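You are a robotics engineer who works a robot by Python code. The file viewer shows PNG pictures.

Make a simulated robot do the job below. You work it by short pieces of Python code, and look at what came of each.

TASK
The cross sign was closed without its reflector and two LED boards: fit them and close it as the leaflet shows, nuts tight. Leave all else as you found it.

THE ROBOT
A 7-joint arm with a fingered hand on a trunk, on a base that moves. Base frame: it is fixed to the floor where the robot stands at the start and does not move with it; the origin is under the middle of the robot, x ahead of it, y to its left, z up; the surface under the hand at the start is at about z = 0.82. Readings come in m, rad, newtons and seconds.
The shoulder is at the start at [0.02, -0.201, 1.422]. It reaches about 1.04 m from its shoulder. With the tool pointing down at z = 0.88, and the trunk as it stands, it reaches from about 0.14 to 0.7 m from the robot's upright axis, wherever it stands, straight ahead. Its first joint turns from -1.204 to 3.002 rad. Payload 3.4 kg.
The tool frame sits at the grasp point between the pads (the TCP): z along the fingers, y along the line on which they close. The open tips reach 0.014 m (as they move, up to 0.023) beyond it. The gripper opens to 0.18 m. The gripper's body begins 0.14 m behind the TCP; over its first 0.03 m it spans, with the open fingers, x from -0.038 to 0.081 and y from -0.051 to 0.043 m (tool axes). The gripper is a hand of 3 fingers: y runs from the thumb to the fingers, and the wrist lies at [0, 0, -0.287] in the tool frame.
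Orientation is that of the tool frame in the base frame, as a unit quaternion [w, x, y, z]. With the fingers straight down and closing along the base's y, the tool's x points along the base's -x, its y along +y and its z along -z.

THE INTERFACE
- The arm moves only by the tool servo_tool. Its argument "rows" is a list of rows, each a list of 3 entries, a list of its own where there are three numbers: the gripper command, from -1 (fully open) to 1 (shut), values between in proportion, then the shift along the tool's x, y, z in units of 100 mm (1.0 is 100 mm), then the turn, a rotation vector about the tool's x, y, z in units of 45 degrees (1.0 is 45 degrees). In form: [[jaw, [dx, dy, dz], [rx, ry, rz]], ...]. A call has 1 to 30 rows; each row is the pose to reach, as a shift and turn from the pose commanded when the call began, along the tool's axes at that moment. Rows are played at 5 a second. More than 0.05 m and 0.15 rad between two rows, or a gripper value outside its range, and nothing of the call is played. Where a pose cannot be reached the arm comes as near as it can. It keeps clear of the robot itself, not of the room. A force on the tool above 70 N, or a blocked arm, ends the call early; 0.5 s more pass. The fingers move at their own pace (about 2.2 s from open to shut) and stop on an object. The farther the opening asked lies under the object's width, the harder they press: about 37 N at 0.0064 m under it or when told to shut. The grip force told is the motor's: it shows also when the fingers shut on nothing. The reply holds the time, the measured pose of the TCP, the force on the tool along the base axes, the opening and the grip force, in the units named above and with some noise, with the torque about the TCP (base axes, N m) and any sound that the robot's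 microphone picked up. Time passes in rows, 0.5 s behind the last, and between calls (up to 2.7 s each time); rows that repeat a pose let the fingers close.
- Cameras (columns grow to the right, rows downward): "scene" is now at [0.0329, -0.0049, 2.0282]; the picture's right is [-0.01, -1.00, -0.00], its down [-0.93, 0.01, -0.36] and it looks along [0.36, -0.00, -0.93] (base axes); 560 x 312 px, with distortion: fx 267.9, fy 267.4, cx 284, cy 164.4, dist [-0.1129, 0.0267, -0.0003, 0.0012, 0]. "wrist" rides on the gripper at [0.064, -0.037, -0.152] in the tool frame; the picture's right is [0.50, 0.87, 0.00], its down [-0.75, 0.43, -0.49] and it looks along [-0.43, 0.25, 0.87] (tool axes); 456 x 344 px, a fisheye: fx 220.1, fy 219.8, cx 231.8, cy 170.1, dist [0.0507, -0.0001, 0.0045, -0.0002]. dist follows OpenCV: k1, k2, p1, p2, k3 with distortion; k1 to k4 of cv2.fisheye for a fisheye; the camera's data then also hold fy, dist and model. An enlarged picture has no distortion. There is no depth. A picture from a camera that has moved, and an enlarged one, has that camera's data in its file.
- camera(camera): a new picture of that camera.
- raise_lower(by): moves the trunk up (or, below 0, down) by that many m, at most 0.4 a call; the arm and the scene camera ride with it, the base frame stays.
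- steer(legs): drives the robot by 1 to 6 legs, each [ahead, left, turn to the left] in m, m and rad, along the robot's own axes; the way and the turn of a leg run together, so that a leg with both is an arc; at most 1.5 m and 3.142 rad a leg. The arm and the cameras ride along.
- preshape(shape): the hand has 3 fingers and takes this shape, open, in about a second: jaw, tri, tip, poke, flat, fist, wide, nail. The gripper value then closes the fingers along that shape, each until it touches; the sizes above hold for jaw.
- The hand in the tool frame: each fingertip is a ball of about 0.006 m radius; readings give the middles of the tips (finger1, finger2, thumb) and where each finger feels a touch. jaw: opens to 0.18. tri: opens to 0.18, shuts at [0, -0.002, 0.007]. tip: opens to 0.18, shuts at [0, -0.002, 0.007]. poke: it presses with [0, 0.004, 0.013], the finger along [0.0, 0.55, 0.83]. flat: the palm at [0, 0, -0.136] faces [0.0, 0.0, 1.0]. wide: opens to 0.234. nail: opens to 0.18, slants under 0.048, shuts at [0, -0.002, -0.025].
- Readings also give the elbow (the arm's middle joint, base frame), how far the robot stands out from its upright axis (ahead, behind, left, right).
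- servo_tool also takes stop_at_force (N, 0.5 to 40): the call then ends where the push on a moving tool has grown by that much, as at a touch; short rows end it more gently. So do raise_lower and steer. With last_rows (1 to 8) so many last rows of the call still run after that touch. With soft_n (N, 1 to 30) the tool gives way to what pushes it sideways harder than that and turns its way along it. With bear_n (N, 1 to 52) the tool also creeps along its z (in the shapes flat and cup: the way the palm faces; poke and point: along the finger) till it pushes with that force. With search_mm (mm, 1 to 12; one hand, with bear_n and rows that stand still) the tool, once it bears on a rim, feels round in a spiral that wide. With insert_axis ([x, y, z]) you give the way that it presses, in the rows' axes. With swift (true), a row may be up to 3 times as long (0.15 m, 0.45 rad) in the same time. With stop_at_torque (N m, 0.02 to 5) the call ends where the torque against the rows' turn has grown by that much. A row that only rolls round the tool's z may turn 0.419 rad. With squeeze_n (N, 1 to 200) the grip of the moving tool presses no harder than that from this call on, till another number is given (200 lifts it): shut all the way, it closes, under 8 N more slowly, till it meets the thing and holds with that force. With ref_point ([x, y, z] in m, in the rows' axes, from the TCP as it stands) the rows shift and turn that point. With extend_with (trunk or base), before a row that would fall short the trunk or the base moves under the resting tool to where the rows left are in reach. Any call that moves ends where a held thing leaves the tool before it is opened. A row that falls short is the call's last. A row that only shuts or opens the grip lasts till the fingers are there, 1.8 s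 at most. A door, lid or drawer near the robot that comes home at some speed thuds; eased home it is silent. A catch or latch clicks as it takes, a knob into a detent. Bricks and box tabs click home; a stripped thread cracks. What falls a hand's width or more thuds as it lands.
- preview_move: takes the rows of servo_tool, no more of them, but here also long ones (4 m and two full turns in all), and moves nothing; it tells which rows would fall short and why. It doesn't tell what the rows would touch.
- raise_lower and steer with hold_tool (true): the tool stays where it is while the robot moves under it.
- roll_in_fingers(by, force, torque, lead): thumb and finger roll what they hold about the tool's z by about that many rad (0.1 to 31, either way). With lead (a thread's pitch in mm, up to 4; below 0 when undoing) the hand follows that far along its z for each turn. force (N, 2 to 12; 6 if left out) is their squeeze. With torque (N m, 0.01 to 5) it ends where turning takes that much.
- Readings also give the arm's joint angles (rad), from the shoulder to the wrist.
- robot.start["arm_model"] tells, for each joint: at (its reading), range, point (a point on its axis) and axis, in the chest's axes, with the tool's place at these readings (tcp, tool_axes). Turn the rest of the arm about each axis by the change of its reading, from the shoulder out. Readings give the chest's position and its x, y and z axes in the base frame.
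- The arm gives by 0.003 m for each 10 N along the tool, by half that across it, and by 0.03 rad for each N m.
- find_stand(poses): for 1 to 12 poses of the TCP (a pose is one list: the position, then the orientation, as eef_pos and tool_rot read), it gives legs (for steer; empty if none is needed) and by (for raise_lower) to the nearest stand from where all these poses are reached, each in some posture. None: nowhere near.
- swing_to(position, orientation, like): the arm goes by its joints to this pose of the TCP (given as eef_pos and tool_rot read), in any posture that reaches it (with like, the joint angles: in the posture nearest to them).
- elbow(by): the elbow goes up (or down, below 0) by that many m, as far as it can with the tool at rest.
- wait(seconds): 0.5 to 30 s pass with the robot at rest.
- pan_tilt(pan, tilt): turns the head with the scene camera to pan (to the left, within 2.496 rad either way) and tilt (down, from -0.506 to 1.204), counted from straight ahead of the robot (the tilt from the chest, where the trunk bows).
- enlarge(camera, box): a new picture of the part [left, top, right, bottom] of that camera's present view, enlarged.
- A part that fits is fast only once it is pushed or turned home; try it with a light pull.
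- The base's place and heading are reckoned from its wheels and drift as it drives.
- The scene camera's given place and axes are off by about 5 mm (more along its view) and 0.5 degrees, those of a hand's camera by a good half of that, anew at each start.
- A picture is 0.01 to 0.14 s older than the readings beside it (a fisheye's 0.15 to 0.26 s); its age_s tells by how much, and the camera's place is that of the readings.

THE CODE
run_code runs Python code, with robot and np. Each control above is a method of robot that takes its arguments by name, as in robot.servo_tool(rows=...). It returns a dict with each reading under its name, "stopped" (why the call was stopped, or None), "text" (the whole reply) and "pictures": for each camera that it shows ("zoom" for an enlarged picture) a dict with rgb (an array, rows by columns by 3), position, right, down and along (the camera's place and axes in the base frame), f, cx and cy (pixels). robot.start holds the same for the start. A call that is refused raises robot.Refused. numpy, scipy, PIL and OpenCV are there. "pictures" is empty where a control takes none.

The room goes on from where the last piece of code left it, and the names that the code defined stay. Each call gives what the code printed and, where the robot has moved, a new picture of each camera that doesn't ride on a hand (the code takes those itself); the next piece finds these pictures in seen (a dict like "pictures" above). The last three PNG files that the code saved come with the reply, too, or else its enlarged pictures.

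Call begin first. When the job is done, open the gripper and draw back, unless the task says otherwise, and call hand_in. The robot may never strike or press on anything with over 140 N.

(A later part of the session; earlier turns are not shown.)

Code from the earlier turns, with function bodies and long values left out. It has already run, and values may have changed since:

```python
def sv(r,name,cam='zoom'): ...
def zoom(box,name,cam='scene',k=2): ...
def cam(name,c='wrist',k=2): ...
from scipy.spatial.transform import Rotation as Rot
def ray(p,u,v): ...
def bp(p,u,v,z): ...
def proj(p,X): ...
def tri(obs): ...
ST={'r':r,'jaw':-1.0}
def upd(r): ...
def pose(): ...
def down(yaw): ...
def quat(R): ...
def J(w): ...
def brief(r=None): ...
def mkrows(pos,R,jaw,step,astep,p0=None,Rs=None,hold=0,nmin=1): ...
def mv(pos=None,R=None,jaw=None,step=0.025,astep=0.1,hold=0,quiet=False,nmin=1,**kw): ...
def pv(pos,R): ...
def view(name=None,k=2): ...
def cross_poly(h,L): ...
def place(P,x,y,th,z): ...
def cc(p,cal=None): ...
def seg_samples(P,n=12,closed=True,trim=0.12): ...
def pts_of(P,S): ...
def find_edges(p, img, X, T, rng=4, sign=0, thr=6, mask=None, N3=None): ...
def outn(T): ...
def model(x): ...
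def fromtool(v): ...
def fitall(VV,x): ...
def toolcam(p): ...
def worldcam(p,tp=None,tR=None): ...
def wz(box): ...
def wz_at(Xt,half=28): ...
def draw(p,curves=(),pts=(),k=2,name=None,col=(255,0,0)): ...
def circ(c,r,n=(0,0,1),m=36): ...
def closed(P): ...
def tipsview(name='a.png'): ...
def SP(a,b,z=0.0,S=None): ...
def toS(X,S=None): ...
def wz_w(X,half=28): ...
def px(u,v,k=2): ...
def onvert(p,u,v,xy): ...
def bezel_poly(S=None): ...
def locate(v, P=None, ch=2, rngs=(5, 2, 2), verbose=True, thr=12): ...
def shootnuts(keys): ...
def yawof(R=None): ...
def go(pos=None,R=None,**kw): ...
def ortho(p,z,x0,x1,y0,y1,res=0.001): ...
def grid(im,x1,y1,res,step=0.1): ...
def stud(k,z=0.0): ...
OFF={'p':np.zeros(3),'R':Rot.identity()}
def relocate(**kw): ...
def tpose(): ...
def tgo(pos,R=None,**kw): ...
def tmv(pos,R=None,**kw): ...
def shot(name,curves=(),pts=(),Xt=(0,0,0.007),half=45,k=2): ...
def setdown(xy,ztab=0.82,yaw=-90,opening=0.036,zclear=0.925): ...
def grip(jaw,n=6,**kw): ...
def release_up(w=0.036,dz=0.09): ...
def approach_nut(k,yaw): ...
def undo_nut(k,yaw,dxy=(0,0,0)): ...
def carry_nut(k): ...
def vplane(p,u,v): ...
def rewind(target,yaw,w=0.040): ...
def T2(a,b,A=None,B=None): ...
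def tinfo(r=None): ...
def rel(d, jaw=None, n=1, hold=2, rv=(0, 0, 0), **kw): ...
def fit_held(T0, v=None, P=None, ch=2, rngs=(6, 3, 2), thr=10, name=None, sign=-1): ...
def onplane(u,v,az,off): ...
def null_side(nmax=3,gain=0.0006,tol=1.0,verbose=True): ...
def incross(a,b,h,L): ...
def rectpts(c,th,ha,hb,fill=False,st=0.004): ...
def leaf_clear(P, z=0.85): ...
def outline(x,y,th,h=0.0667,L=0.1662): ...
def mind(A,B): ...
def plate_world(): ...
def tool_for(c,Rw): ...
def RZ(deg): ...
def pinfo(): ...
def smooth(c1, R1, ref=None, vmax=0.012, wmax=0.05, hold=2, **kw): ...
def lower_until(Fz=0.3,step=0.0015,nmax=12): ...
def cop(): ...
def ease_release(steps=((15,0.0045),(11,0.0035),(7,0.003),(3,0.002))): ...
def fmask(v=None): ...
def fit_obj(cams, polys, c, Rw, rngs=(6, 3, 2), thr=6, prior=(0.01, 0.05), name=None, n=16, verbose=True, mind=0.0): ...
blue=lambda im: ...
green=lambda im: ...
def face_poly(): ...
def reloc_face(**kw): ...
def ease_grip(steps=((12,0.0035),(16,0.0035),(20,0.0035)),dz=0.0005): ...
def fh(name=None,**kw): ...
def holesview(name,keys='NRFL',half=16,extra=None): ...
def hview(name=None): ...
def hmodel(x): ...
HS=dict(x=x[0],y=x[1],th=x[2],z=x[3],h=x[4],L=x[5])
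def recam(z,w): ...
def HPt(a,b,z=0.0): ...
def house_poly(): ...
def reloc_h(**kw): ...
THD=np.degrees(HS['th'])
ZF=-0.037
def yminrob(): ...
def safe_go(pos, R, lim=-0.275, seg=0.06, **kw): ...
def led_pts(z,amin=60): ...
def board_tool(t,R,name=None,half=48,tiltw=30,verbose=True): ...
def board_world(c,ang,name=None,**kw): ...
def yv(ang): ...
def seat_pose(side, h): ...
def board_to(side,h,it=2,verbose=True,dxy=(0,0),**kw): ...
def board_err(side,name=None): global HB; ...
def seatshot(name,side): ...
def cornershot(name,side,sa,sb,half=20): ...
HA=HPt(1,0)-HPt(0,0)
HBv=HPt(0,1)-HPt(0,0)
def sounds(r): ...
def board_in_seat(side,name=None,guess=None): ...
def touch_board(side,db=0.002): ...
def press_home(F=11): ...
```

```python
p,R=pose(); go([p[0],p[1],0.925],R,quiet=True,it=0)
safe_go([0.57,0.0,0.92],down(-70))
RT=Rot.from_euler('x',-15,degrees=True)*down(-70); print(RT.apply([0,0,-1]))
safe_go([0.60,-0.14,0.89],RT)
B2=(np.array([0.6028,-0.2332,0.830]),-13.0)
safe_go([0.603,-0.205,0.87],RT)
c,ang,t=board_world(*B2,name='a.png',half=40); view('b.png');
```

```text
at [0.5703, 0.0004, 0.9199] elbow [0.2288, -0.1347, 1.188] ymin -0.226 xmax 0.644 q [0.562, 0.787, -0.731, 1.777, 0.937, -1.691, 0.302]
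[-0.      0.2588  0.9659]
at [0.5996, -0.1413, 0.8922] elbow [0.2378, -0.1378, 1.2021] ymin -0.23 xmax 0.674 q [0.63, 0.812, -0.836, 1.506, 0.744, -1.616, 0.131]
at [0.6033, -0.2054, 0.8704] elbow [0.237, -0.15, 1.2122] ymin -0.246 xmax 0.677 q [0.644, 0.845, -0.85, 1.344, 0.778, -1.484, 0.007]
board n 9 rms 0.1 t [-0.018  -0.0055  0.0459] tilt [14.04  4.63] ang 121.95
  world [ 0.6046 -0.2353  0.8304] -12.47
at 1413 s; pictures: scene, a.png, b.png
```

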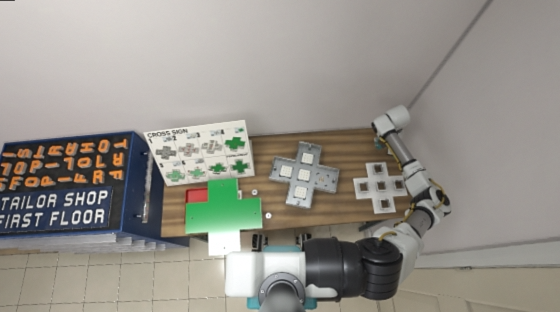

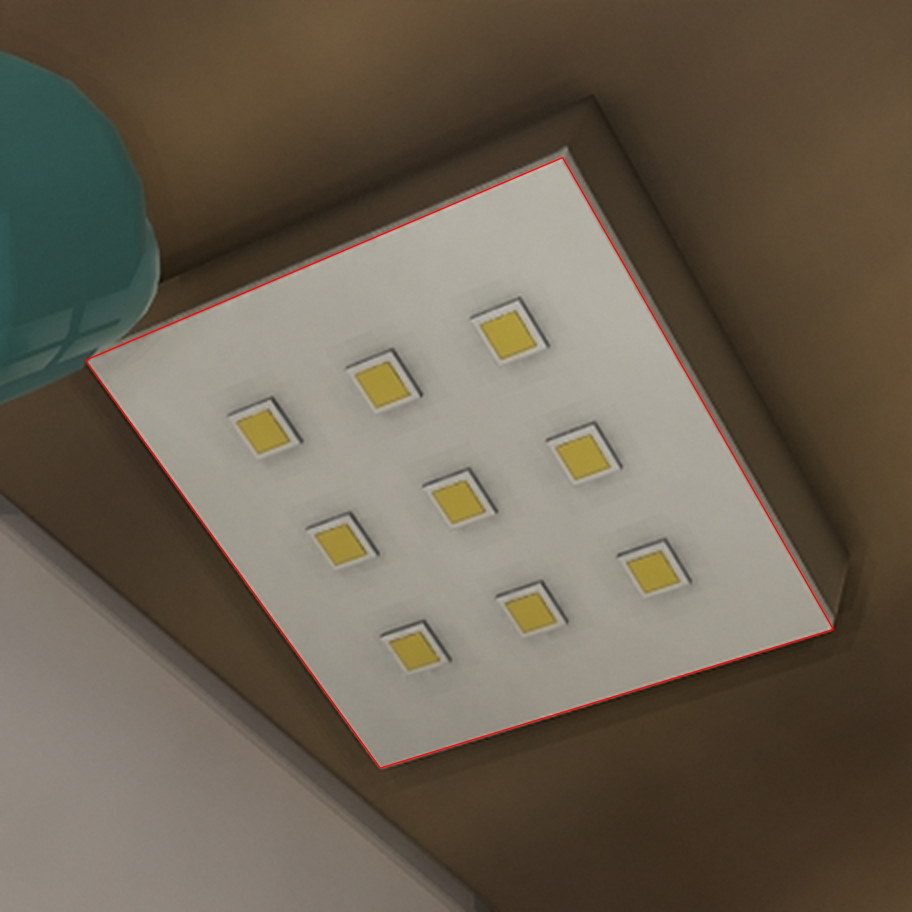

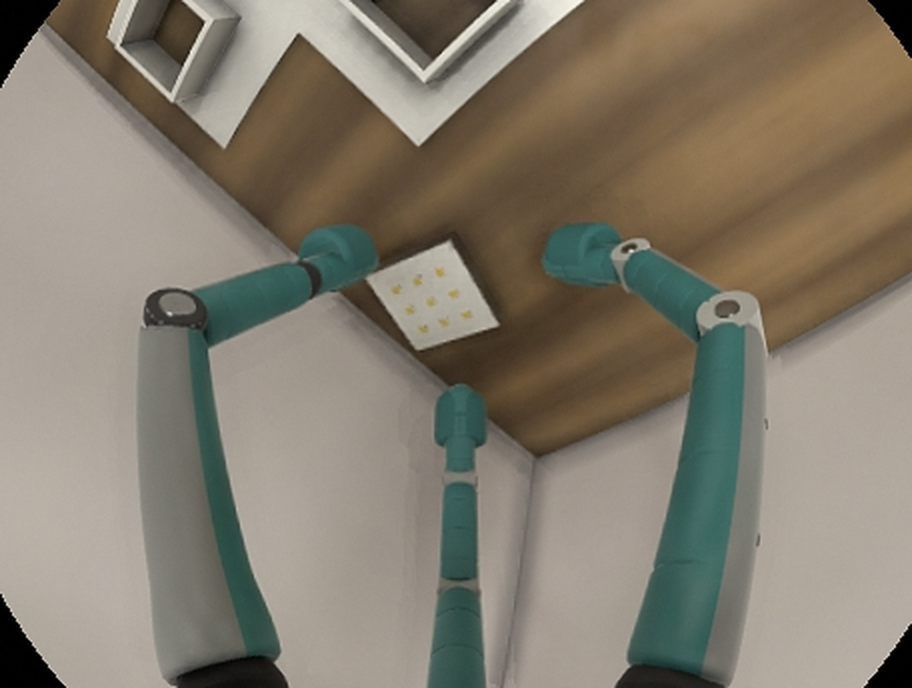

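```python
grip(1.0,8,squeeze_n=4)
safe_go([0.6046,-0.229,0.856],RT,stop_at_force=4)
r=mv([0.6046,-0.229,0.838],RT,step=0.001,stop_at_force=2.5,quiet=True); print(r['eef_pos'],yminrob())
r=rel([0,0,-0.001],hold=3); tinfo()
for i in range(7):
    Fz=r['mean force'][2]; dz=float(np.clip((Fz-2.5)*0.0004,-0.001,0.001))
    r=rel([0.0015,0.011,dz],n=4,hold=2); print(r['eef_pos'],r['mean force'],sounds(r),round(yminrob(),3))
r=rel([0,0,0.03],n=4,hold=1); grip(J(0.075),6); view('a.png');
```

```text
at [0.6044, -0.2277, 0.8552] elbow [0.2398, -0.1451, 1.209] ymin -0.25 xmax 0.663 q [0.651, 0.833, -0.857, 1.258, 0.771, -1.433, -0.044]
t 1423.2 pos [ 0.6041 -0.2291  0.8465] ypr [-70.    0.  -14.9] F [0.6, -0.6, 0.2] T [0.04, -0.07, -0.01] w 0.0 gf 4.1 stop stopped in row 12: the force on the tool changed by as much as was asked; the commanded pose now lies on the row's line, as far along as the tool got
   q [0.651, 0.82, -0.857, 1.227, 0.777, -1.414, -0.058] elbow [0.2436, -0.1428, 1.2072] out [0.62, 0.284, 0.271, 0.577]
   > joints allow a turn about the tool's z of: [3.84, -3.142]
   > stopped in row 12: the force on the tool changed by as much as was asked; the commanded pose now lies on the row's line, as far along as the tool got
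[0.6041, -0.2291, 0.8465] -0.25229999999999997
w 0.0 gf 3.9 F [-0.02, 0.52, 2.31] T [0.06, 0.0, 0.02] 
  tips [[0.0049, 0.0034, 0.0066], [-0.0056, 0.0029, 0.0086], [0.0004, -0.0046, 0.0081]] 
  touch None None
[0.6041, -0.2196, 0.8471] [-0.72, -0.95, 2.29] [] -0.241
[0.6063, -0.2075, 0.8465] [0.22, -0.89, 2.24] [] -0.229
[0.6076, -0.1965, 0.8458] [0.28, 0.17, -0.1] [] -0.221
[0.6101, -0.1837, 0.844] [0.2, -0.59, 0.15] [] -0.218
[0.6102, -0.1729, 0.8427] [-0.1, -0.18, -0.03] [] -0.214
[0.6124, -0.1622, 0.8426] [0.05, 0.15, 0.01] [] -0.21
[0.6146, -0.1525, 0.8423] [0.35, 0.01, 0.14] [] -0.207
at 1437 s; pictures: scene, a.png
```

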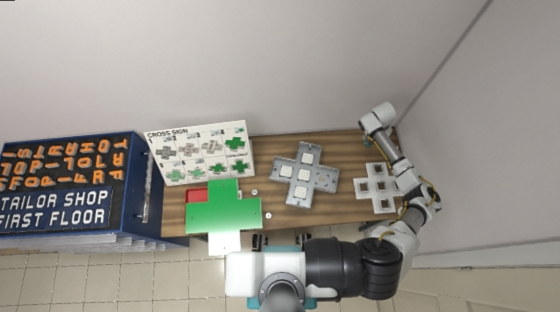

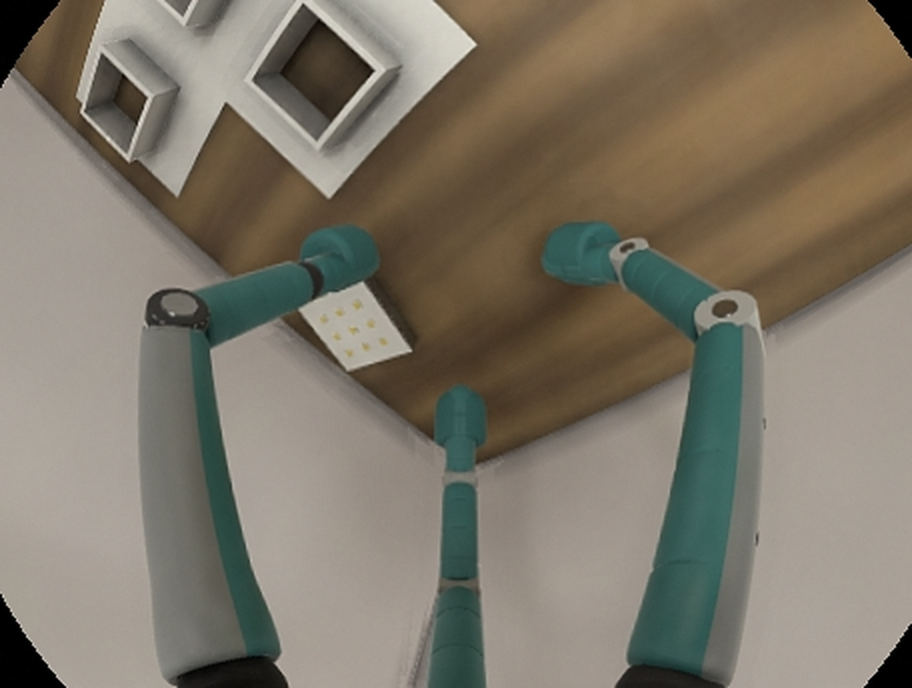

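```python
safe_go([0.61,-0.14,0.89],down(-100))
grip(J(0.158),6); print(ST['r']['fingertips'])
RH=down(-133)
safe_go([0.617,-0.16,0.875],RH)
c,ang,t=board_world(*B2,half=36); B2=(c,ang)
tipT=np.array(ST['r']['fingertips'][1]); nb=yv(ang-90)
ball=c+nb*(0.025+0.0075)-yv(ang)*0.003; print('ball target',ball)
tcp=ball-RH.apply(tipT); print(tcp, [tcp+RH.apply(t) for t in ST['r']['fingertips']])
v=view('a.png'); w=worldcam(v)
```

```text
at [0.6104, -0.1402, 0.8895] elbow [0.2362, -0.1382, 1.2] ymin -0.224 xmax 0.675 q [0.6, 0.784, -0.618, 1.368, 0.932, -1.567, 0.431]
[[0.0744, 0.0425, 0.0074], [-0.0743, 0.0412, 0.007], [-0.0001, -0.0858, 0.0078]]
at [0.6166, -0.1618, 0.8742] elbow [0.25, -0.1169, 1.1852] ymin -0.254 xmax 0.719 q [0.593, 0.716, -0.525, 1.251, 0.843, -1.569, 0.899]
board n 9 rms 0.21 t [-0.063   0.0396  0.0461] tilt [-0.18 -0.21] ang 59.48
  world [ 0.6029 -0.2347  0.8284] -12.55
ball target [ 0.5929 -0.2658  0.8284]
[ 0.6134 -0.1834  0.8354] [array([ 0.6952, -0.158 ,  0.828 ]), array([ 0.5929, -0.2658,  0.8284]), array([ 0.5506, -0.1249,  0.8276])]
at 1446 s; pictures: scene, a.png
```

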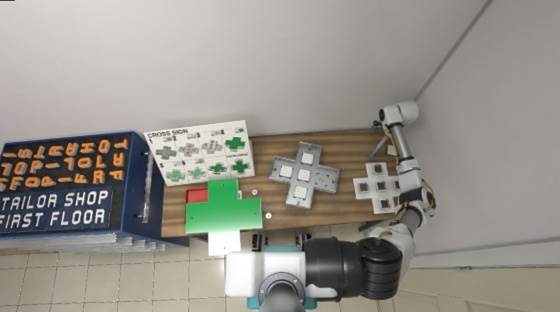

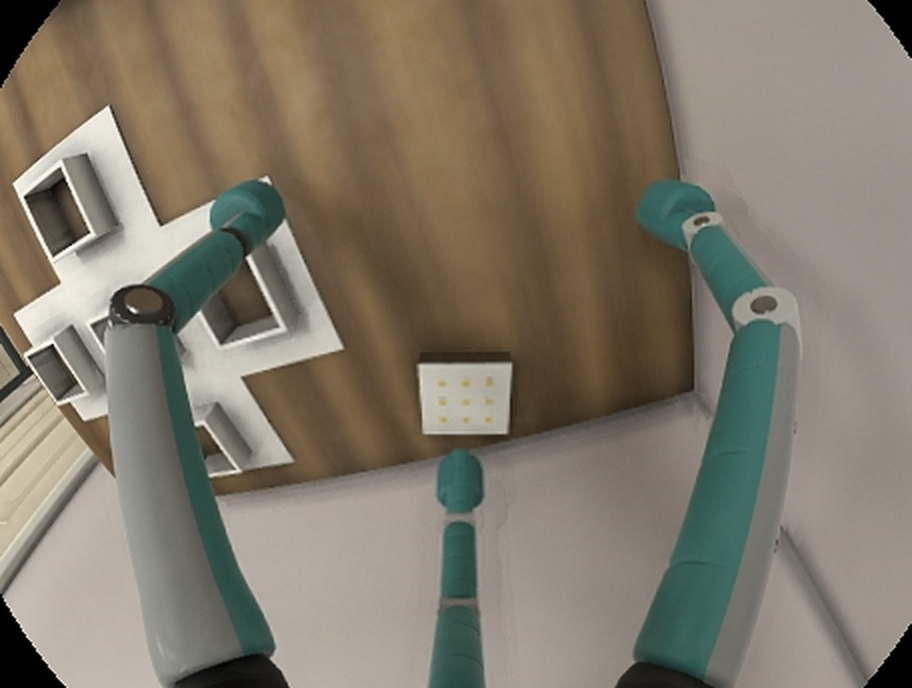

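```python
print('reflector far edge',bp(w,*px(343,349),0.822),bp(w,*px(268,178),0.822),'table edge',bp(w,*px(400,462),0.8195),bp(w,*px(560,425),0.8195))
RH=down(-140); ball=np.array([0.5932,-0.2655,0.8285]); tcp=ball-RH.apply(tipT)
safe_go(tcp+[0,0.006,0.03],RH)
r=go(tcp+[0,0,0.016],RH,step=0.003,stop_at_force=3); print(yminrob())
c,ang,t=board_world(*B2,half=36,name='a.png'); p,R=pose(); b=p+R.apply(ST['r']['fingertips'][1]); print('ball',b,'beyond board edge',(b-c)@yv(ang-90)-0.025,'along',(b-c)@yv(ang))
```

```text
reflector far edge [ 0.5441 -0.1897  0.822 ] [ 0.5393 -0.0914  0.822 ] table edge [ 0.5476 -0.2811  0.8195] [ 0.6539 -0.2732  0.8195]
at [0.6233, -0.1804, 0.8652] elbow [0.2575, -0.1113, 1.1878] ymin -0.27 xmax 0.727 q [0.627, 0.693, -0.513, 1.145, 0.831, -1.538, 0.942]
t 1452.0 pos [ 0.6227 -0.1873  0.852 ] ypr [-139.8   -0.1   -0.1] F [0.1, 0.3, -0.8] T [-0.02, 0.0, 0.01] w 0.1597 gf 0.1 stop None
   q [0.634, 0.679, -0.525, 1.087, 0.822, -1.503, 0.916] elbow [0.2642, -0.1107, 1.1846] out [0.684, 0.284, 0.271, 0.6]
   > joints allow a turn about the tool's z of: [2.618, -4.014]
-0.2753
board n 9 rms 0.09 t [-0.0473  0.0245  0.0217] tilt [-0.08 -0.15] ang 52.85
  world [ 0.6027 -0.2347  0.8293] -12.61
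ball [ 0.5928 -0.2649  0.844 ] beyond board edge 0.006610507165002798 along -0.0030246380061007662
at 1453 s; pictures: scene, a.png
```

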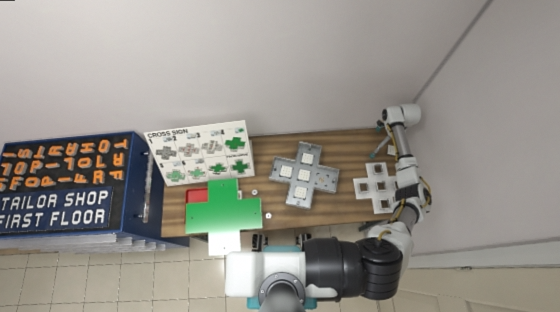

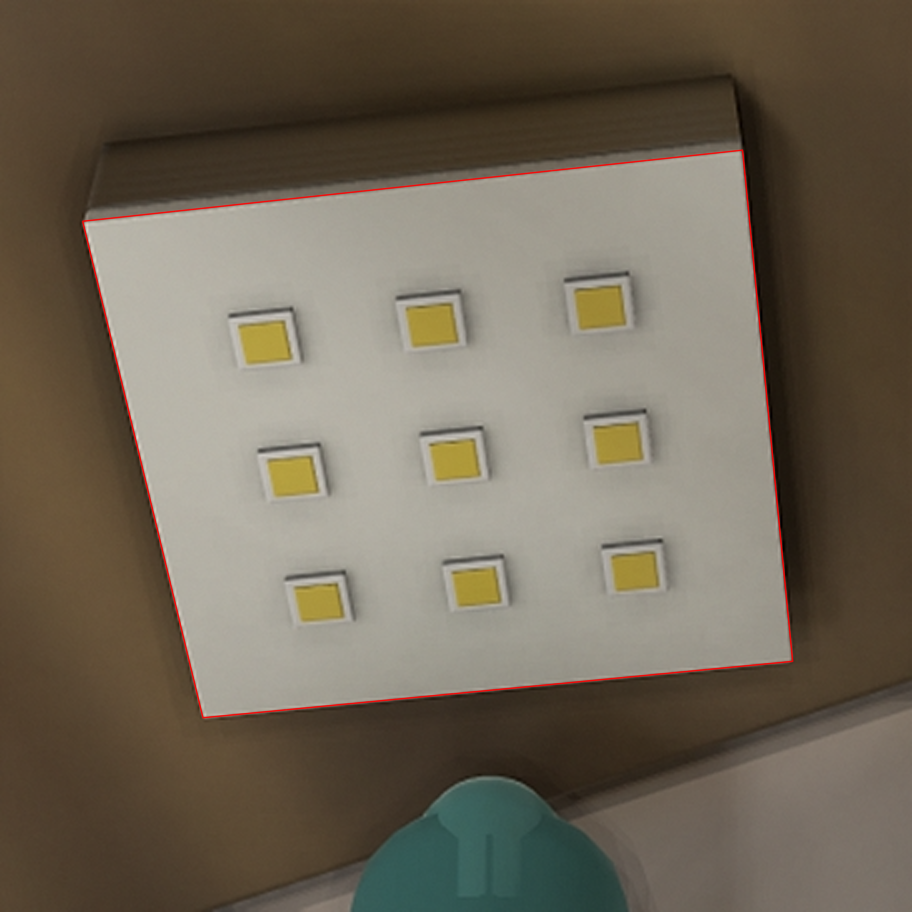

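```python
r=rel([0.001,0,-0.0165],n=12,hold=2,stop_at_force=2.5); tinfo(); print(r['eef_pos'])
if r['stopped']: print(r['stopped'])
c,ang,t=board_world(c,ang,half=36)
if r['eef_pos'][2]<0.838:
    for i in range(3):
        d=yv(ang+90)*0.022; p,R=pose(); b=p+R.apply(ST['r']['fingertips'][1]); off=(b-c)@yv(ang)
        r=rel(d-yv(ang)*off*0.5,n=8,hold=2,stop_at_force=4); print(r['eef_pos'],r['force'],r['stopped'])
        c,ang,t=board_world(c+d*(0.9 if i==0 else 1),ang,half=40,name='a.png')
        if r['stopped']: break
```

```text
w 0.1597 gf 0.1 F [-0.48, -0.42, -0.08] T [0.01, -0.01, 0.02] 
  tips [[0.0744, 0.0425, 0.0074], [-0.0743, 0.0412, 0.007], [-0.0001, -0.0858, 0.0078]] 
  touch None None
[0.6246, -0.1853, 0.8369]
board n 9 rms 0.09 t [-0.0479  0.0241  0.0056] tilt [-0.08 -0.14] ang 52.83
  world [ 0.6035 -0.2346  0.8313] -12.59
[0.63, -0.1638, 0.8352] [0.9, -0.7, -0.3] None
board n 9 rms 0.08 t [-0.049   0.0252  0.0051] tilt [-0.07 -0.14] ang 53.15
  world [ 0.6089 -0.2145  0.83  ] -12.91
[0.6352, -0.143, 0.8349] [-0.3, -0.5, 0.0] None
board n 9 rms 0.11 t [-0.0491  0.0251  0.0052] tilt [0.24 0.33] ang 53.62
  world [ 0.614  -0.1938  0.8297] -13.38
[0.6409, -0.1217, 0.835] [1.0, 0.4, -0.3] None
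board n 9 rms 0.07 t [-0.049   0.0252  0.0052] tilt [0.24 0.33] ang 53.49
  world [ 0.6198 -0.1727  0.8298] -13.25
at 1464 s; pictures: scene, a.png
```

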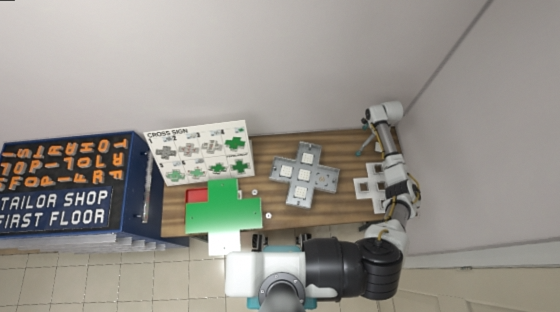

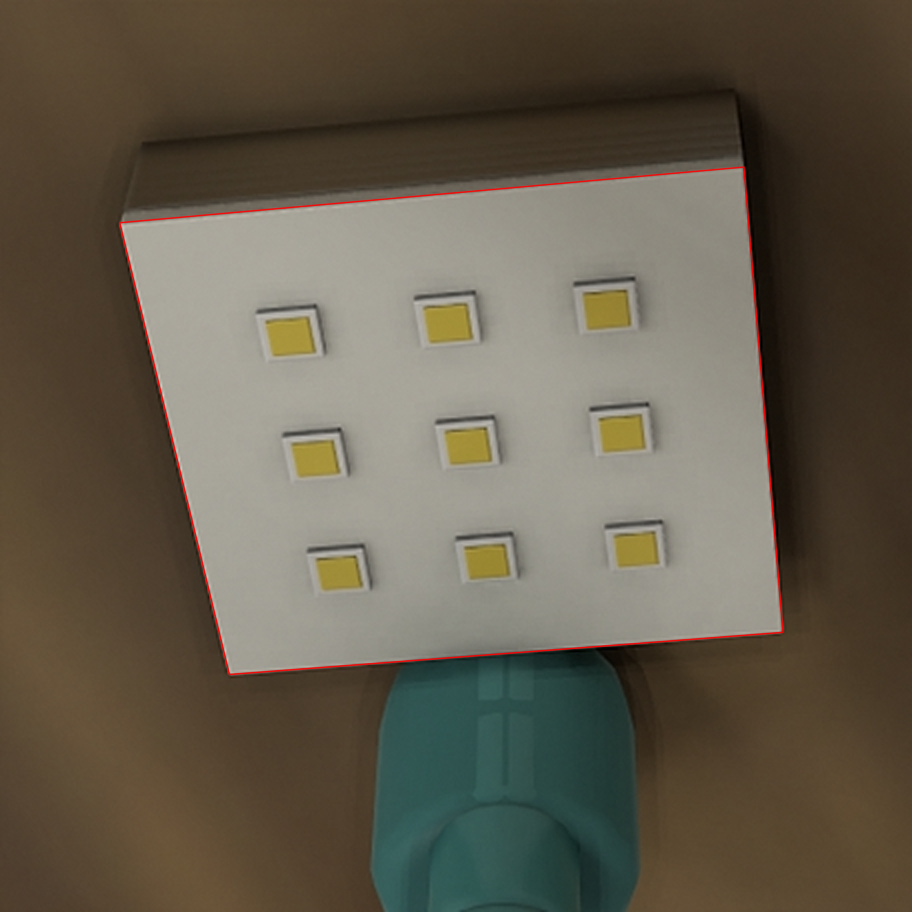

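```python
B2=(c,ang)
r=rel([-0.002,-0.003,0.002],n=2,hold=0); r=rel([-0.006,0,0.035],n=5,hold=1)
grip(J(0.072),6)
safe_go(c-yv(ang)*0.005+[0,0,0.04],down(ang-90))
c,ang,t=board_world(*B2)
r=go(c-yv(ang)*0.0052+[0,0,0.013],down(ang-90),step=0.006,stop_at_force=4,quiet=True)
c,ang,t=board_world(c,ang)
r=mv(c-yv(ang)*0.0052+[0,0,-0.002],down(ang-90),step=0.001,stop_at_force=2.5,quiet=True); tinfo()
c,ang,t=board_world(c,ang)
for i in range(3):
    if t[2]>0.0061: break
    r=rel([0,0,max(0.0007,0.0066-t[2])],hold=3); c,ang,t=board_world(c,ang)
r=grip(J(0.05),5,squeeze_n=10); tinfo()
r=grip(1.0,5,squeeze_n=10); tinfo()
HB=board_tool(t,Rot.from_matrix([[0,1,0],[1,0,0],[0,0,-1.]]))
r=rel([0,0.002,0.012],n=6,hold=3); tinfo()
HB=board_tool(*HB,name='a.png')
```

```text
at [0.6169, -0.171, 0.8688] elbow [0.2458, -0.1294, 1.1945] ymin -0.246 xmax 0.683 q [0.625, 0.759, -0.607, 1.236, 0.911, -1.527, 0.393]
board n 9 rms 0.05 t [-0.0005  0.0041  0.0405] tilt [ 0. -0.] ang 89.78
  world [ 0.6212 -0.1724  0.8288] -13.27
board n 9 rms 0.06 t [0.0001 0.0038 0.0117] tilt [-0.06  0.25] ang 89.81
  world [ 0.6192 -0.1729  0.8289] -13.29
t 1479.4 pos [ 0.6157 -0.172   0.8354] ypr [-103.5    0.1    0.1] F [-0.6, 0.4, 0.3] T [0.0, -0.01, 0.02] w 0.0726 gf 0.1 stop stopped in row 10: the force on the tool changed by as much as was asked; the commanded pose now lies on the row's line, as far along as the tool got
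   q [0.632, 0.724, -0.651, 1.131, 0.906, -1.447, 0.36] elbow [0.2541, -0.1175, 1.1876] out [0.641, 0.284, 0.271, 0.572]
   > joints allow a turn about the tool's z of: [3.316, -3.491]
   > stopped in row 10: the force on the tool changed by as much as was asked; the commanded pose now lies on the row's line, as far along as the tool got
w 0.0726 gf 0.1 F [-0.6, 0.4, 0.3] T [0.0, -0.01, 0.02] 
  tips [[0.038, 0.0218, 0.0068], [-0.0375, 0.0209, 0.0067], [-0.0003, -0.0425, 0.0072]] 
  touch None stopped in row 10: the force on the tool changed by as much as was asked; the commanded pose now lies on the row's line, as far along as the tool got
board n 9 rms 0.04 t [0.0004 0.004  0.0049] tilt [-0.05  0.25] ang 89.77
  world [ 0.6197 -0.1726  0.8305] -13.26
board n 9 rms 0.06 t [0.0005 0.0046 0.0063] tilt [-0.06  0.25] ang 89.79
  world [ 0.6201 -0.1721  0.83  ] -13.27
w 0.052 gf 9.8 F [0.08, -0.06, -0.14] T [-0.03, -0.01, 0.01] 
  tips [[0.0297, 0.0152, 0.0066], [-0.0286, 0.0143, 0.0064], [-0.0001, -0.0283, 0.0057]] 
  touch [[0.026, 0.0155, 0.0079], [-0.0244, 0.0143, 0.0073], [-0.0004, -0.0239, 0.006]] None
w 0.0521 gf 9.5 F [0.23, 0.09, -0.12] T [0.04, 0.04, 0.03] 
  tips [[0.0297, 0.0152, 0.0066], [-0.0286, 0.0143, 0.0064], [-0.0001, -0.0283, 0.0057]] 
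  touch [[0.0256, 0.0147, 0.008], [-0.0245, 0.014, 0.007], [0.0003, -0.0238, 0.005]] None
board n 9 rms 0.03 t [0.0006 0.0019 0.0057] tilt [-0.12 -0.22] ang 90.42
w 0.0523 gf 9.7 F [-0.14, 0.02, 0.0] T [-0.01, 0.05, 0.01] 
  tips [[0.0288, 0.0155, 0.0076], [-0.0287, 0.016, 0.0073], [0.0003, -0.0278, 0.0051]] 
  touch [[0.0263, 0.0171, 0.0068], [-0.0245, 0.0149, 0.0063], [-0.0002, -0.0232, 0.0046]] None
board n 9 rms 0.06 t [0.0006 0.0025 0.0059] tilt [-0.19 -0.38] ang 90.25
at 1486 s; pictures: scene, a.png
```

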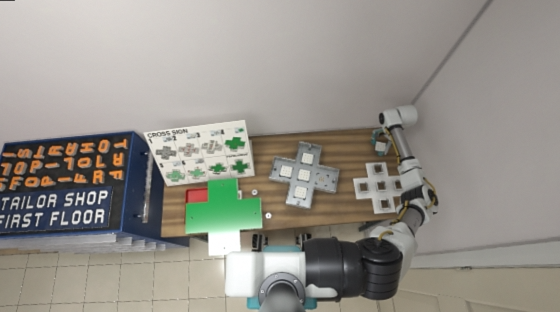

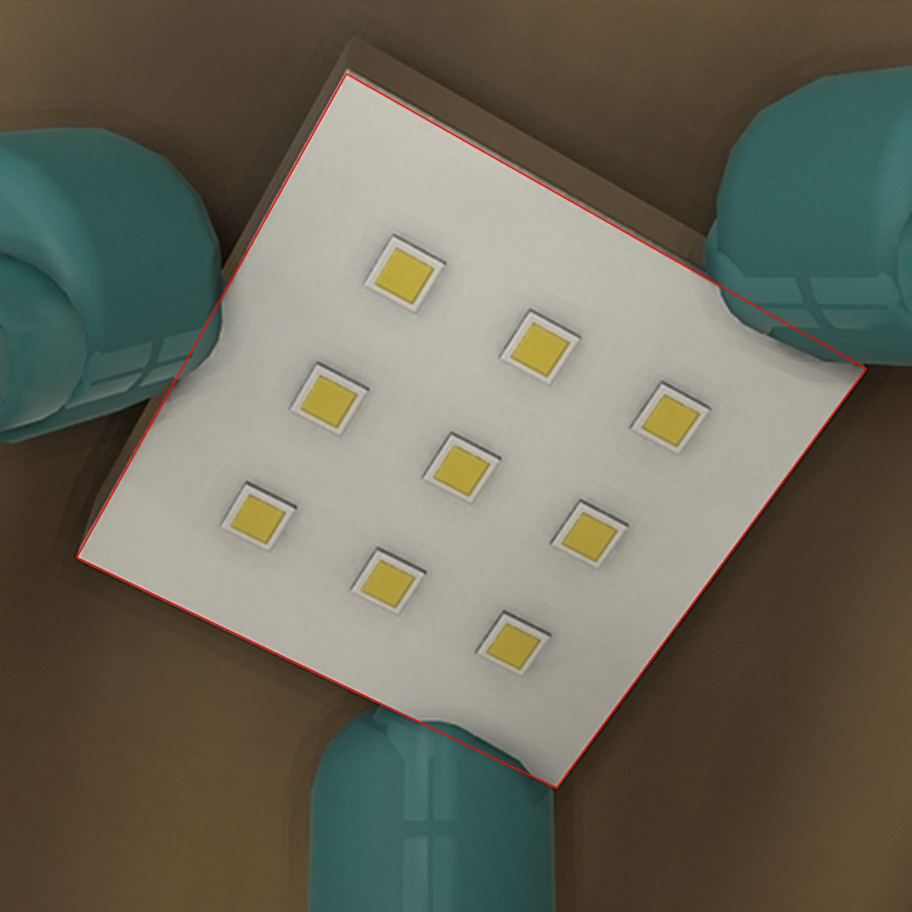

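```python
p,R=pose()
safe_go([0.61,-0.14,0.89],R); safe_go([0.56,0.0,0.925],down(-120))
c,Rw=seat_pose(-1,0.085); Rt=Rw*HB[1].inv(); print(yawof(Rt))
safe_go(c-Rt.apply(HB[0])-OFF['p'],Rt); brief(); e,a=board_err(-1)
board_to(-1,0.04); e,a=board_err(-1)
board_to(-1,0.016,step=0.006,stop_at_force=3); e,a=board_err(-1)
seatshot('a.png',-1); zc1=cornershot('b.png',-1,1,1);
```

```text
at [0.6104, -0.1408, 0.8907] elbow [0.2412, -0.1338, 1.196] ymin -0.221 xmax 0.676 q [0.6, 0.775, -0.606, 1.368, 0.918, -1.585, 0.489]
at [0.5605, 0.0006, 0.9241] elbow [0.2152, -0.1149, 1.1588] ymin -0.203 xmax 0.637 q [0.459, 0.703, -0.564, 1.805, 0.836, -1.798, 1.119]
167.17445623954262
at [0.4542, 0.1318, 0.926] elbow [0.179, -0.0881, 1.1179] ymin -0.173 xmax 0.553 q [0.316, 0.63, -0.705, 2.182, 0.724, -1.923, 2.735]
t 1501.7 pos [0.4542 0.1318 0.926 ] ypr [167.3   0.2  -0.3] F [-0.1, -0.5, -0.7] T [0.01, -0.04, -0.02] w 0.0517 gf 10.6 stop None
   q [0.316, 0.63, -0.705, 2.182, 0.724, -1.923, 2.735] elbow [0.179, -0.0881, 1.1179] out [0.51, 0.285, 0.271, 0.498]
   > touch: [[0.0258, 0.0162, 0.0067], [-0.0241, 0.0165, 0.0069], [0.0002, -0.0227, 0.0061]]
   > joints allow a turn about the tool's z of: [0.349, -6.109]
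locate n 81 med res 0.05 true-read [-1.3579  3.7405  0.6723] rot [-0.06 -0.01  0.22]
board vs seat mm [-2.   -0.13 85.31] rot deg [-0.64  0.26  0.42] in tool [0.0005 0.003  0.006 ]
locate n 91 med res 0.08 true-read [0.1059 3.8487 1.1758] rot [-0.19 -0.01  0.18]
board vs seat mm [-0.21  0.2  40.55] rot deg [-0.59  0.2  -0.28] in tool [0.0006 0.0029 0.006 ]
locate n 72 med res 0.11 true-read [-1.6794  3.4565  0.4884] rot [-0.12  0.03  0.08]
board vs seat mm [ 0.04 -0.45 15.69] rot deg [ 0.02 -0.15  0.21] in tool [0.0005 0.003  0.006 ]
at 1507 s; pictures: scene, a.png, b.png
```

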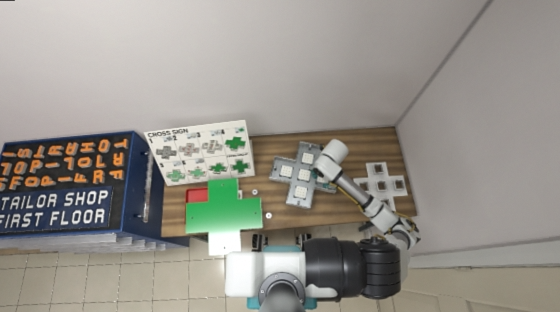

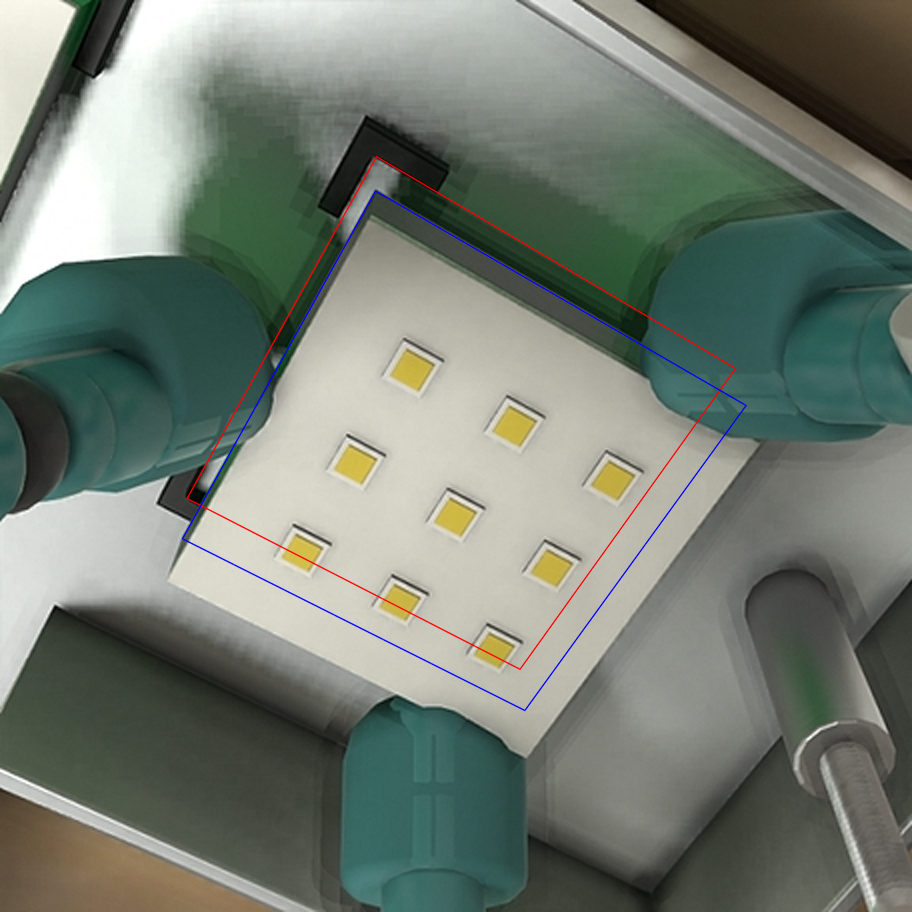

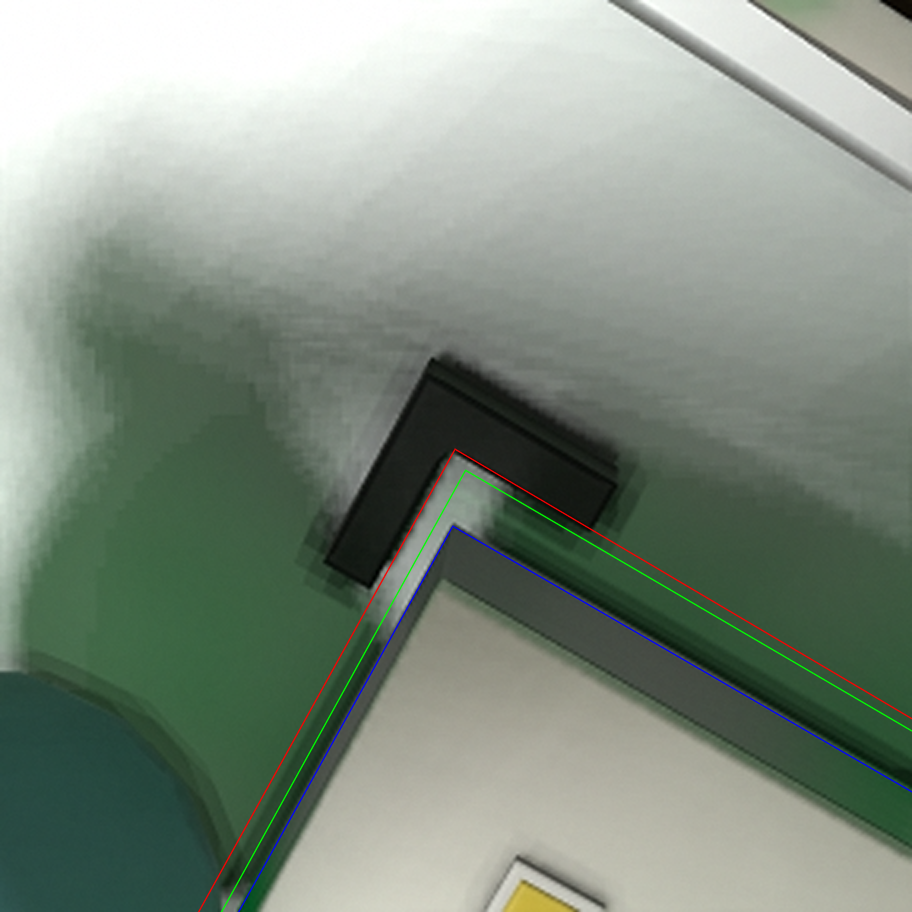

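```python
aim=np.array([-0.0001,0.0005])
r=board_to(-1,0.0085,step=0.003,dxy=aim,stop_at_force=3); e,a=board_err(-1)
for i in range(4):
    d=aim-e[:2]
    if np.abs(d).max()<0.0004: break
    r=rel(HA*d[0]*0.7+HBv*d[1]*0.7,hold=3); e,a=board_err(-1)
for i in range(6):
    d=(aim-e[:2])*0.5
    r=rel(HA*d[0]+HBv*d[1]+[0,0,-0.0015],n=2,hold=3); print(r['mean force']); e,a=board_err(-1)
    if r['mean force'][2]>5 or e[2]<0.001: break
zc1=cornershot('a.png',-1,1,1);
```

```text
locate n 71 med res 0.11 true-read [-0.2018  3.3933  1.3491] rot [-0.13 -0.04  0.18]
board vs seat mm [-0.19  0.48  9.21] rot deg [ 0.38  0.46 -0.4 ] in tool [0.0005 0.003  0.006 ]
[0.06, -0.03, -0.36]
locate n 70 med res 0.08 true-read [-1.2393  3.7508  1.1759] rot [-0.16 -0.06  0.19]
board vs seat mm [-0.45  0.44  7.91] rot deg [ 0.7   0.39 -0.38] in tool [0.0005 0.003  0.0059]
[0.09, -0.02, -0.4]
locate n 69 med res 0.12 true-read [-0.1147  4.3512  0.2684] rot [-0.13 -0.02  0.19]
board vs seat mm [0.21 0.52 6.44] rot deg [ 0.48  0.49 -0.41] in tool [0.0005 0.003  0.006 ]
[0.0, -0.01, 1.94]
locate n 69 med res 0.1 true-read [-0.9216  2.9824  1.2255] rot [-0.14 -0.01  0.18]
board vs seat mm [-0.02  0.36  5.72] rot deg [ 0.77  0.24 -0.44] in tool [0.0004 0.0031 0.006 ]
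[-0.28, -0.26, 4.82]
locate n 69 med res 0.08 true-read [-0.8218  2.9326  1.4233] rot [-0.26 -0.04  0.16]
board vs seat mm [0.2  0.38 5.61] rot deg [ 0.42  0.1  -0.41] in tool [0.0005 0.0031 0.0059]
[-0.49, 0.0, 7.13]
locate n 68 med res 0.13 true-read [-2.1682  2.6702  0.5454] rot [ 0.57 -0.77 -0.75]
board vs seat mm [-1.09 -1.16  4.11] rot deg [ 1.04 -0.61 -1.37] in tool [0.0004 0.0031 0.0059]
at 1519 s; pictures: scene, a.png
```

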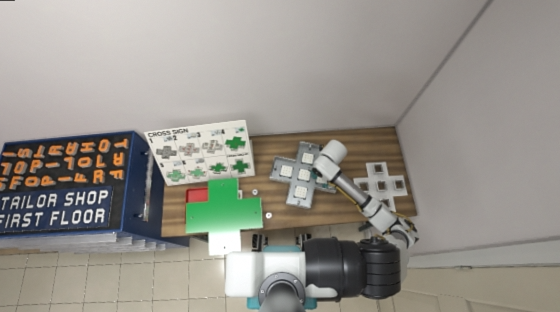

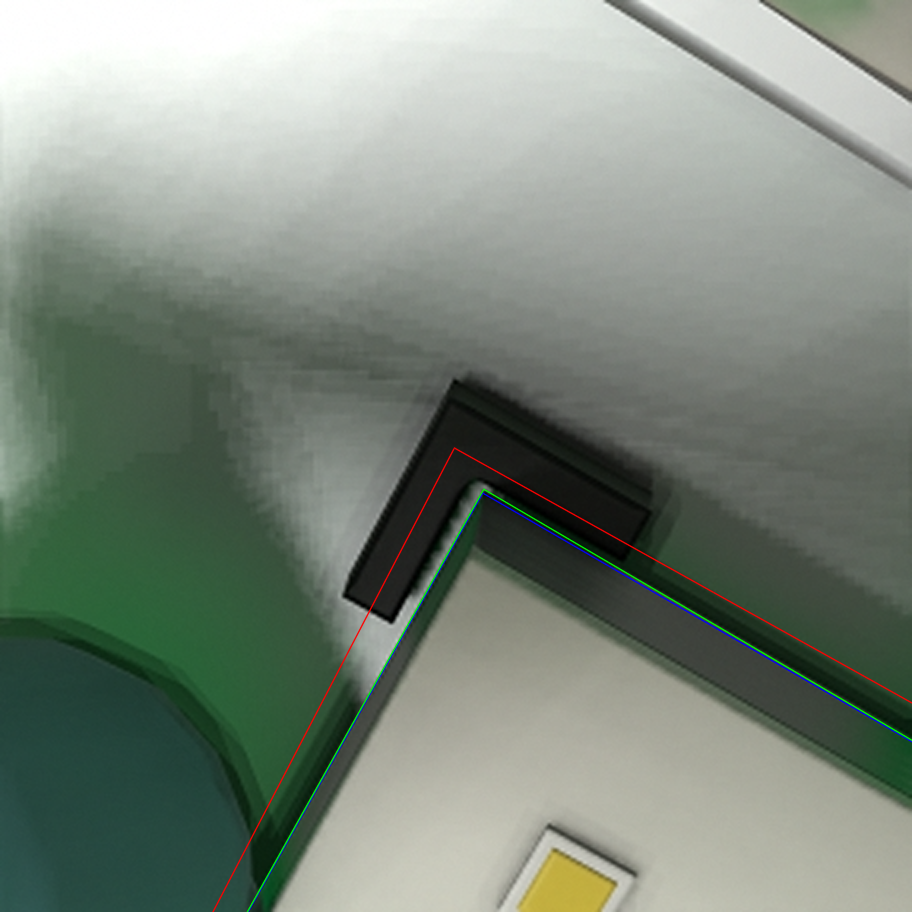

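```python
r=grip(1.0,4,squeeze_n=4); print(r['mean force'] if 'mean force' in r else r['force'],sounds(r))
r=grip(J(0.060),4,squeeze_n=10); print(r.get('mean force'),sounds(r))
r=rel([0,0,0.002]+HBv*0.0007,jaw=J(0.068),n=3,hold=3); tinfo(); print(sounds(r))
r=rel([0,0,0.02],n=5,hold=1); r=rel([0,0,0.03],n=3,hold=1)
board_in_seat(-1,'a.png'); board_in_seat(0);
```

```text
[-0.66, -0.55, 6.99] []
[0.7, 1.31, 2.39] []
w 0.065 gf 0.0 F [-0.16, 2.05, 8.11] T [-0.24, 0.04, -0.06] 
  tips [[0.0316, 0.0201, 0.0077], [-0.031, 0.0197, 0.0069], [0.0004, -0.0402, 0.0065]] 
  touch [[0.0524, 0.0288, -0.0148], [-0.0521, 0.0287, -0.0145], None] None
[]
locate n 81 med res 0.08 true-read [-0.842   2.6882  0.8332] rot [-0.01 -0.03  0.04]
board n 9 rms 0.05 t [0.0004 0.0072 0.0571] tilt [-0.13  5.93] ang 89.15
board vs seat mm [-0.31 -2.29  1.95] rot about a,b,z deg [-5.12  0.    0.73]
locate n 81 med res 0.08 true-read [-0.827   2.7366  0.8391] rot [-0.02 -0.03  0.04]
board n 3 rms 0.16 t [-0.0021 -0.0818  0.0642] tilt [-0.09 -5.73] ang 0.87
board vs seat mm [-2.46  0.31 -3.93] rot about a,b,z deg [ 6.55 -0.04 -0.97]
at 1530 s; pictures: scene, a.png
```

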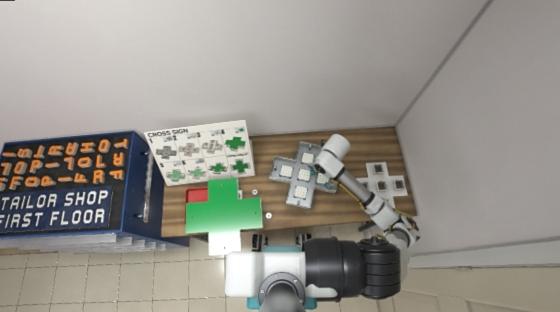

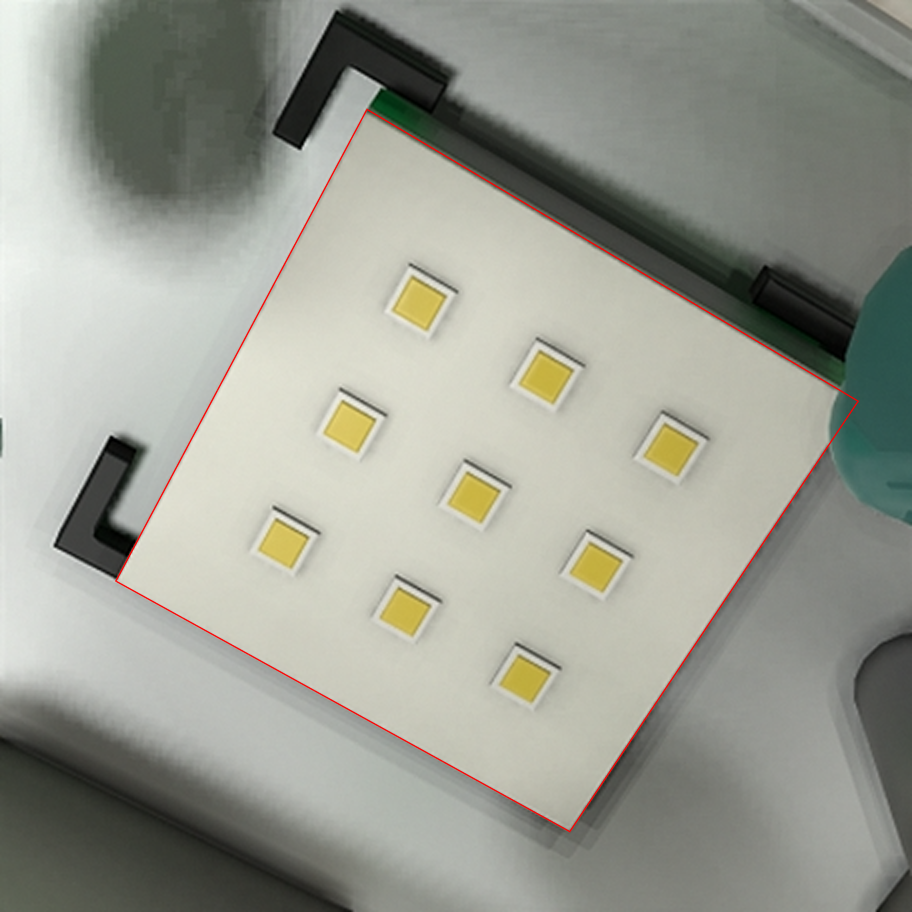

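```python
grip(1.0,8,squeeze_n=4)
def touch_board(side,db=0.003,da=0.0):
    top=HPt(da,0.0865*side+db*side,ZF+0.011)
    tgo(top+[0,0,0.028],down(yawof()),quiet=True,step=0.008)
    r=tmv(top+[0,0,0.010],down(yawof()),step=0.001,stop_at_force=2.5,quiet=True); return r
touch_board(-1)
r=rel([0,0,-0.0008],hold=3); print(r['mean force'])
for i in range(6):
    r=rel(HBv*0.0015+[0,0,-0.0002],n=2,hold=3); print(r['eef_pos'],r['mean force'],sounds(r))
    if r['mean force'][2]<0.5 and i>0: break
```

```text
t 1538.6 pos [0.4559 0.125  0.8556] ypr [166.6   0.3   0.2] F [-0.3, 0.8, 0.4] T [0.0, 0.0, 0.0] w 0.0 gf 3.6 stop stopped in row 11: the force on the tool changed by as much as was asked; the commanded pose now lies on the row's line, as far along as the tool got
   q [0.25, 0.623, -0.745, 2.035, 0.635, -1.747, 2.669] elbow [0.1597, -0.0851, 1.1084] out [0.513, 0.285, 0.271, 0.495]
   > joints allow a turn about the tool's z of: [1.222, -6.109]
   > stopped in row 11: the force on the tool changed by as much as was asked; the commanded pose now lies on the row's line, as far along as the tool got
[0.1, -0.25, 2.09]
[0.4558, 0.1255, 0.8554] [-0.2, -0.94, 3.05] []
[0.4573, 0.1277, 0.8542] [-0.36, -1.04, 2.73] []
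[0.4562, 0.1308, 0.8534] [0.09, -0.03, -0.21] []
at 1543 s; pictures: scene
```

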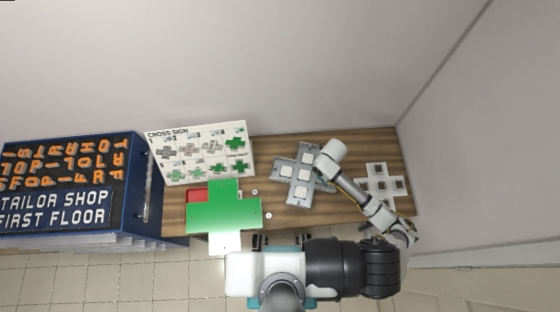

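```python
press_home()
board_in_seat(-1,'a.png'); board_in_seat(0); view('b.png');
```

```text
[0.4568, 0.1302, 0.8524] [0.14, -0.32, -0.21] []
[0.4567, 0.1301, 0.852] [0.11, -0.12, 1.97] []
[0.4564, 0.1301, 0.852] [-0.37, -0.56, 3.2] ['heard: snap']
[0.4564, 0.1301, 0.8519] [-0.54, -0.77, 5.24] []
[0.4564, 0.1299, 0.8519] [-0.97, 0.61, 7.84] []
[0.4575, 0.1302, 0.8523] [-1.25, -0.1, 9.89] []
[0.4575, 0.1301, 0.8523] [-1.7, 0.88, 12.02] []
locate n 83 med res 0.08 true-read [-0.0761  4.5674  0.9214] rot [-0.22 -0.1   0.12]
board n 9 rms 0.05 t [-0.0013  0.0014  0.0615] tilt [ 0.25 -0.02] ang 89.76
board vs seat mm [-0.28  0.16  0.01] rot about a,b,z deg [ 0.02 -0.03 -0.01]
locate n 84 med res 0.09 true-read [-0.0945  4.5451  0.8915] rot [-0.22 -0.11  0.11]
board n 3 rms 0.22 t [-0.0043 -0.0857  0.0674] tilt [ 0.5  -7.62] ang 2.19
board vs seat mm [-2.9   0.7  -5.94] rot about a,b,z deg [ 7.64 -0.16 -2.43]
at 1553 s; pictures: scene, a.png, b.png
```

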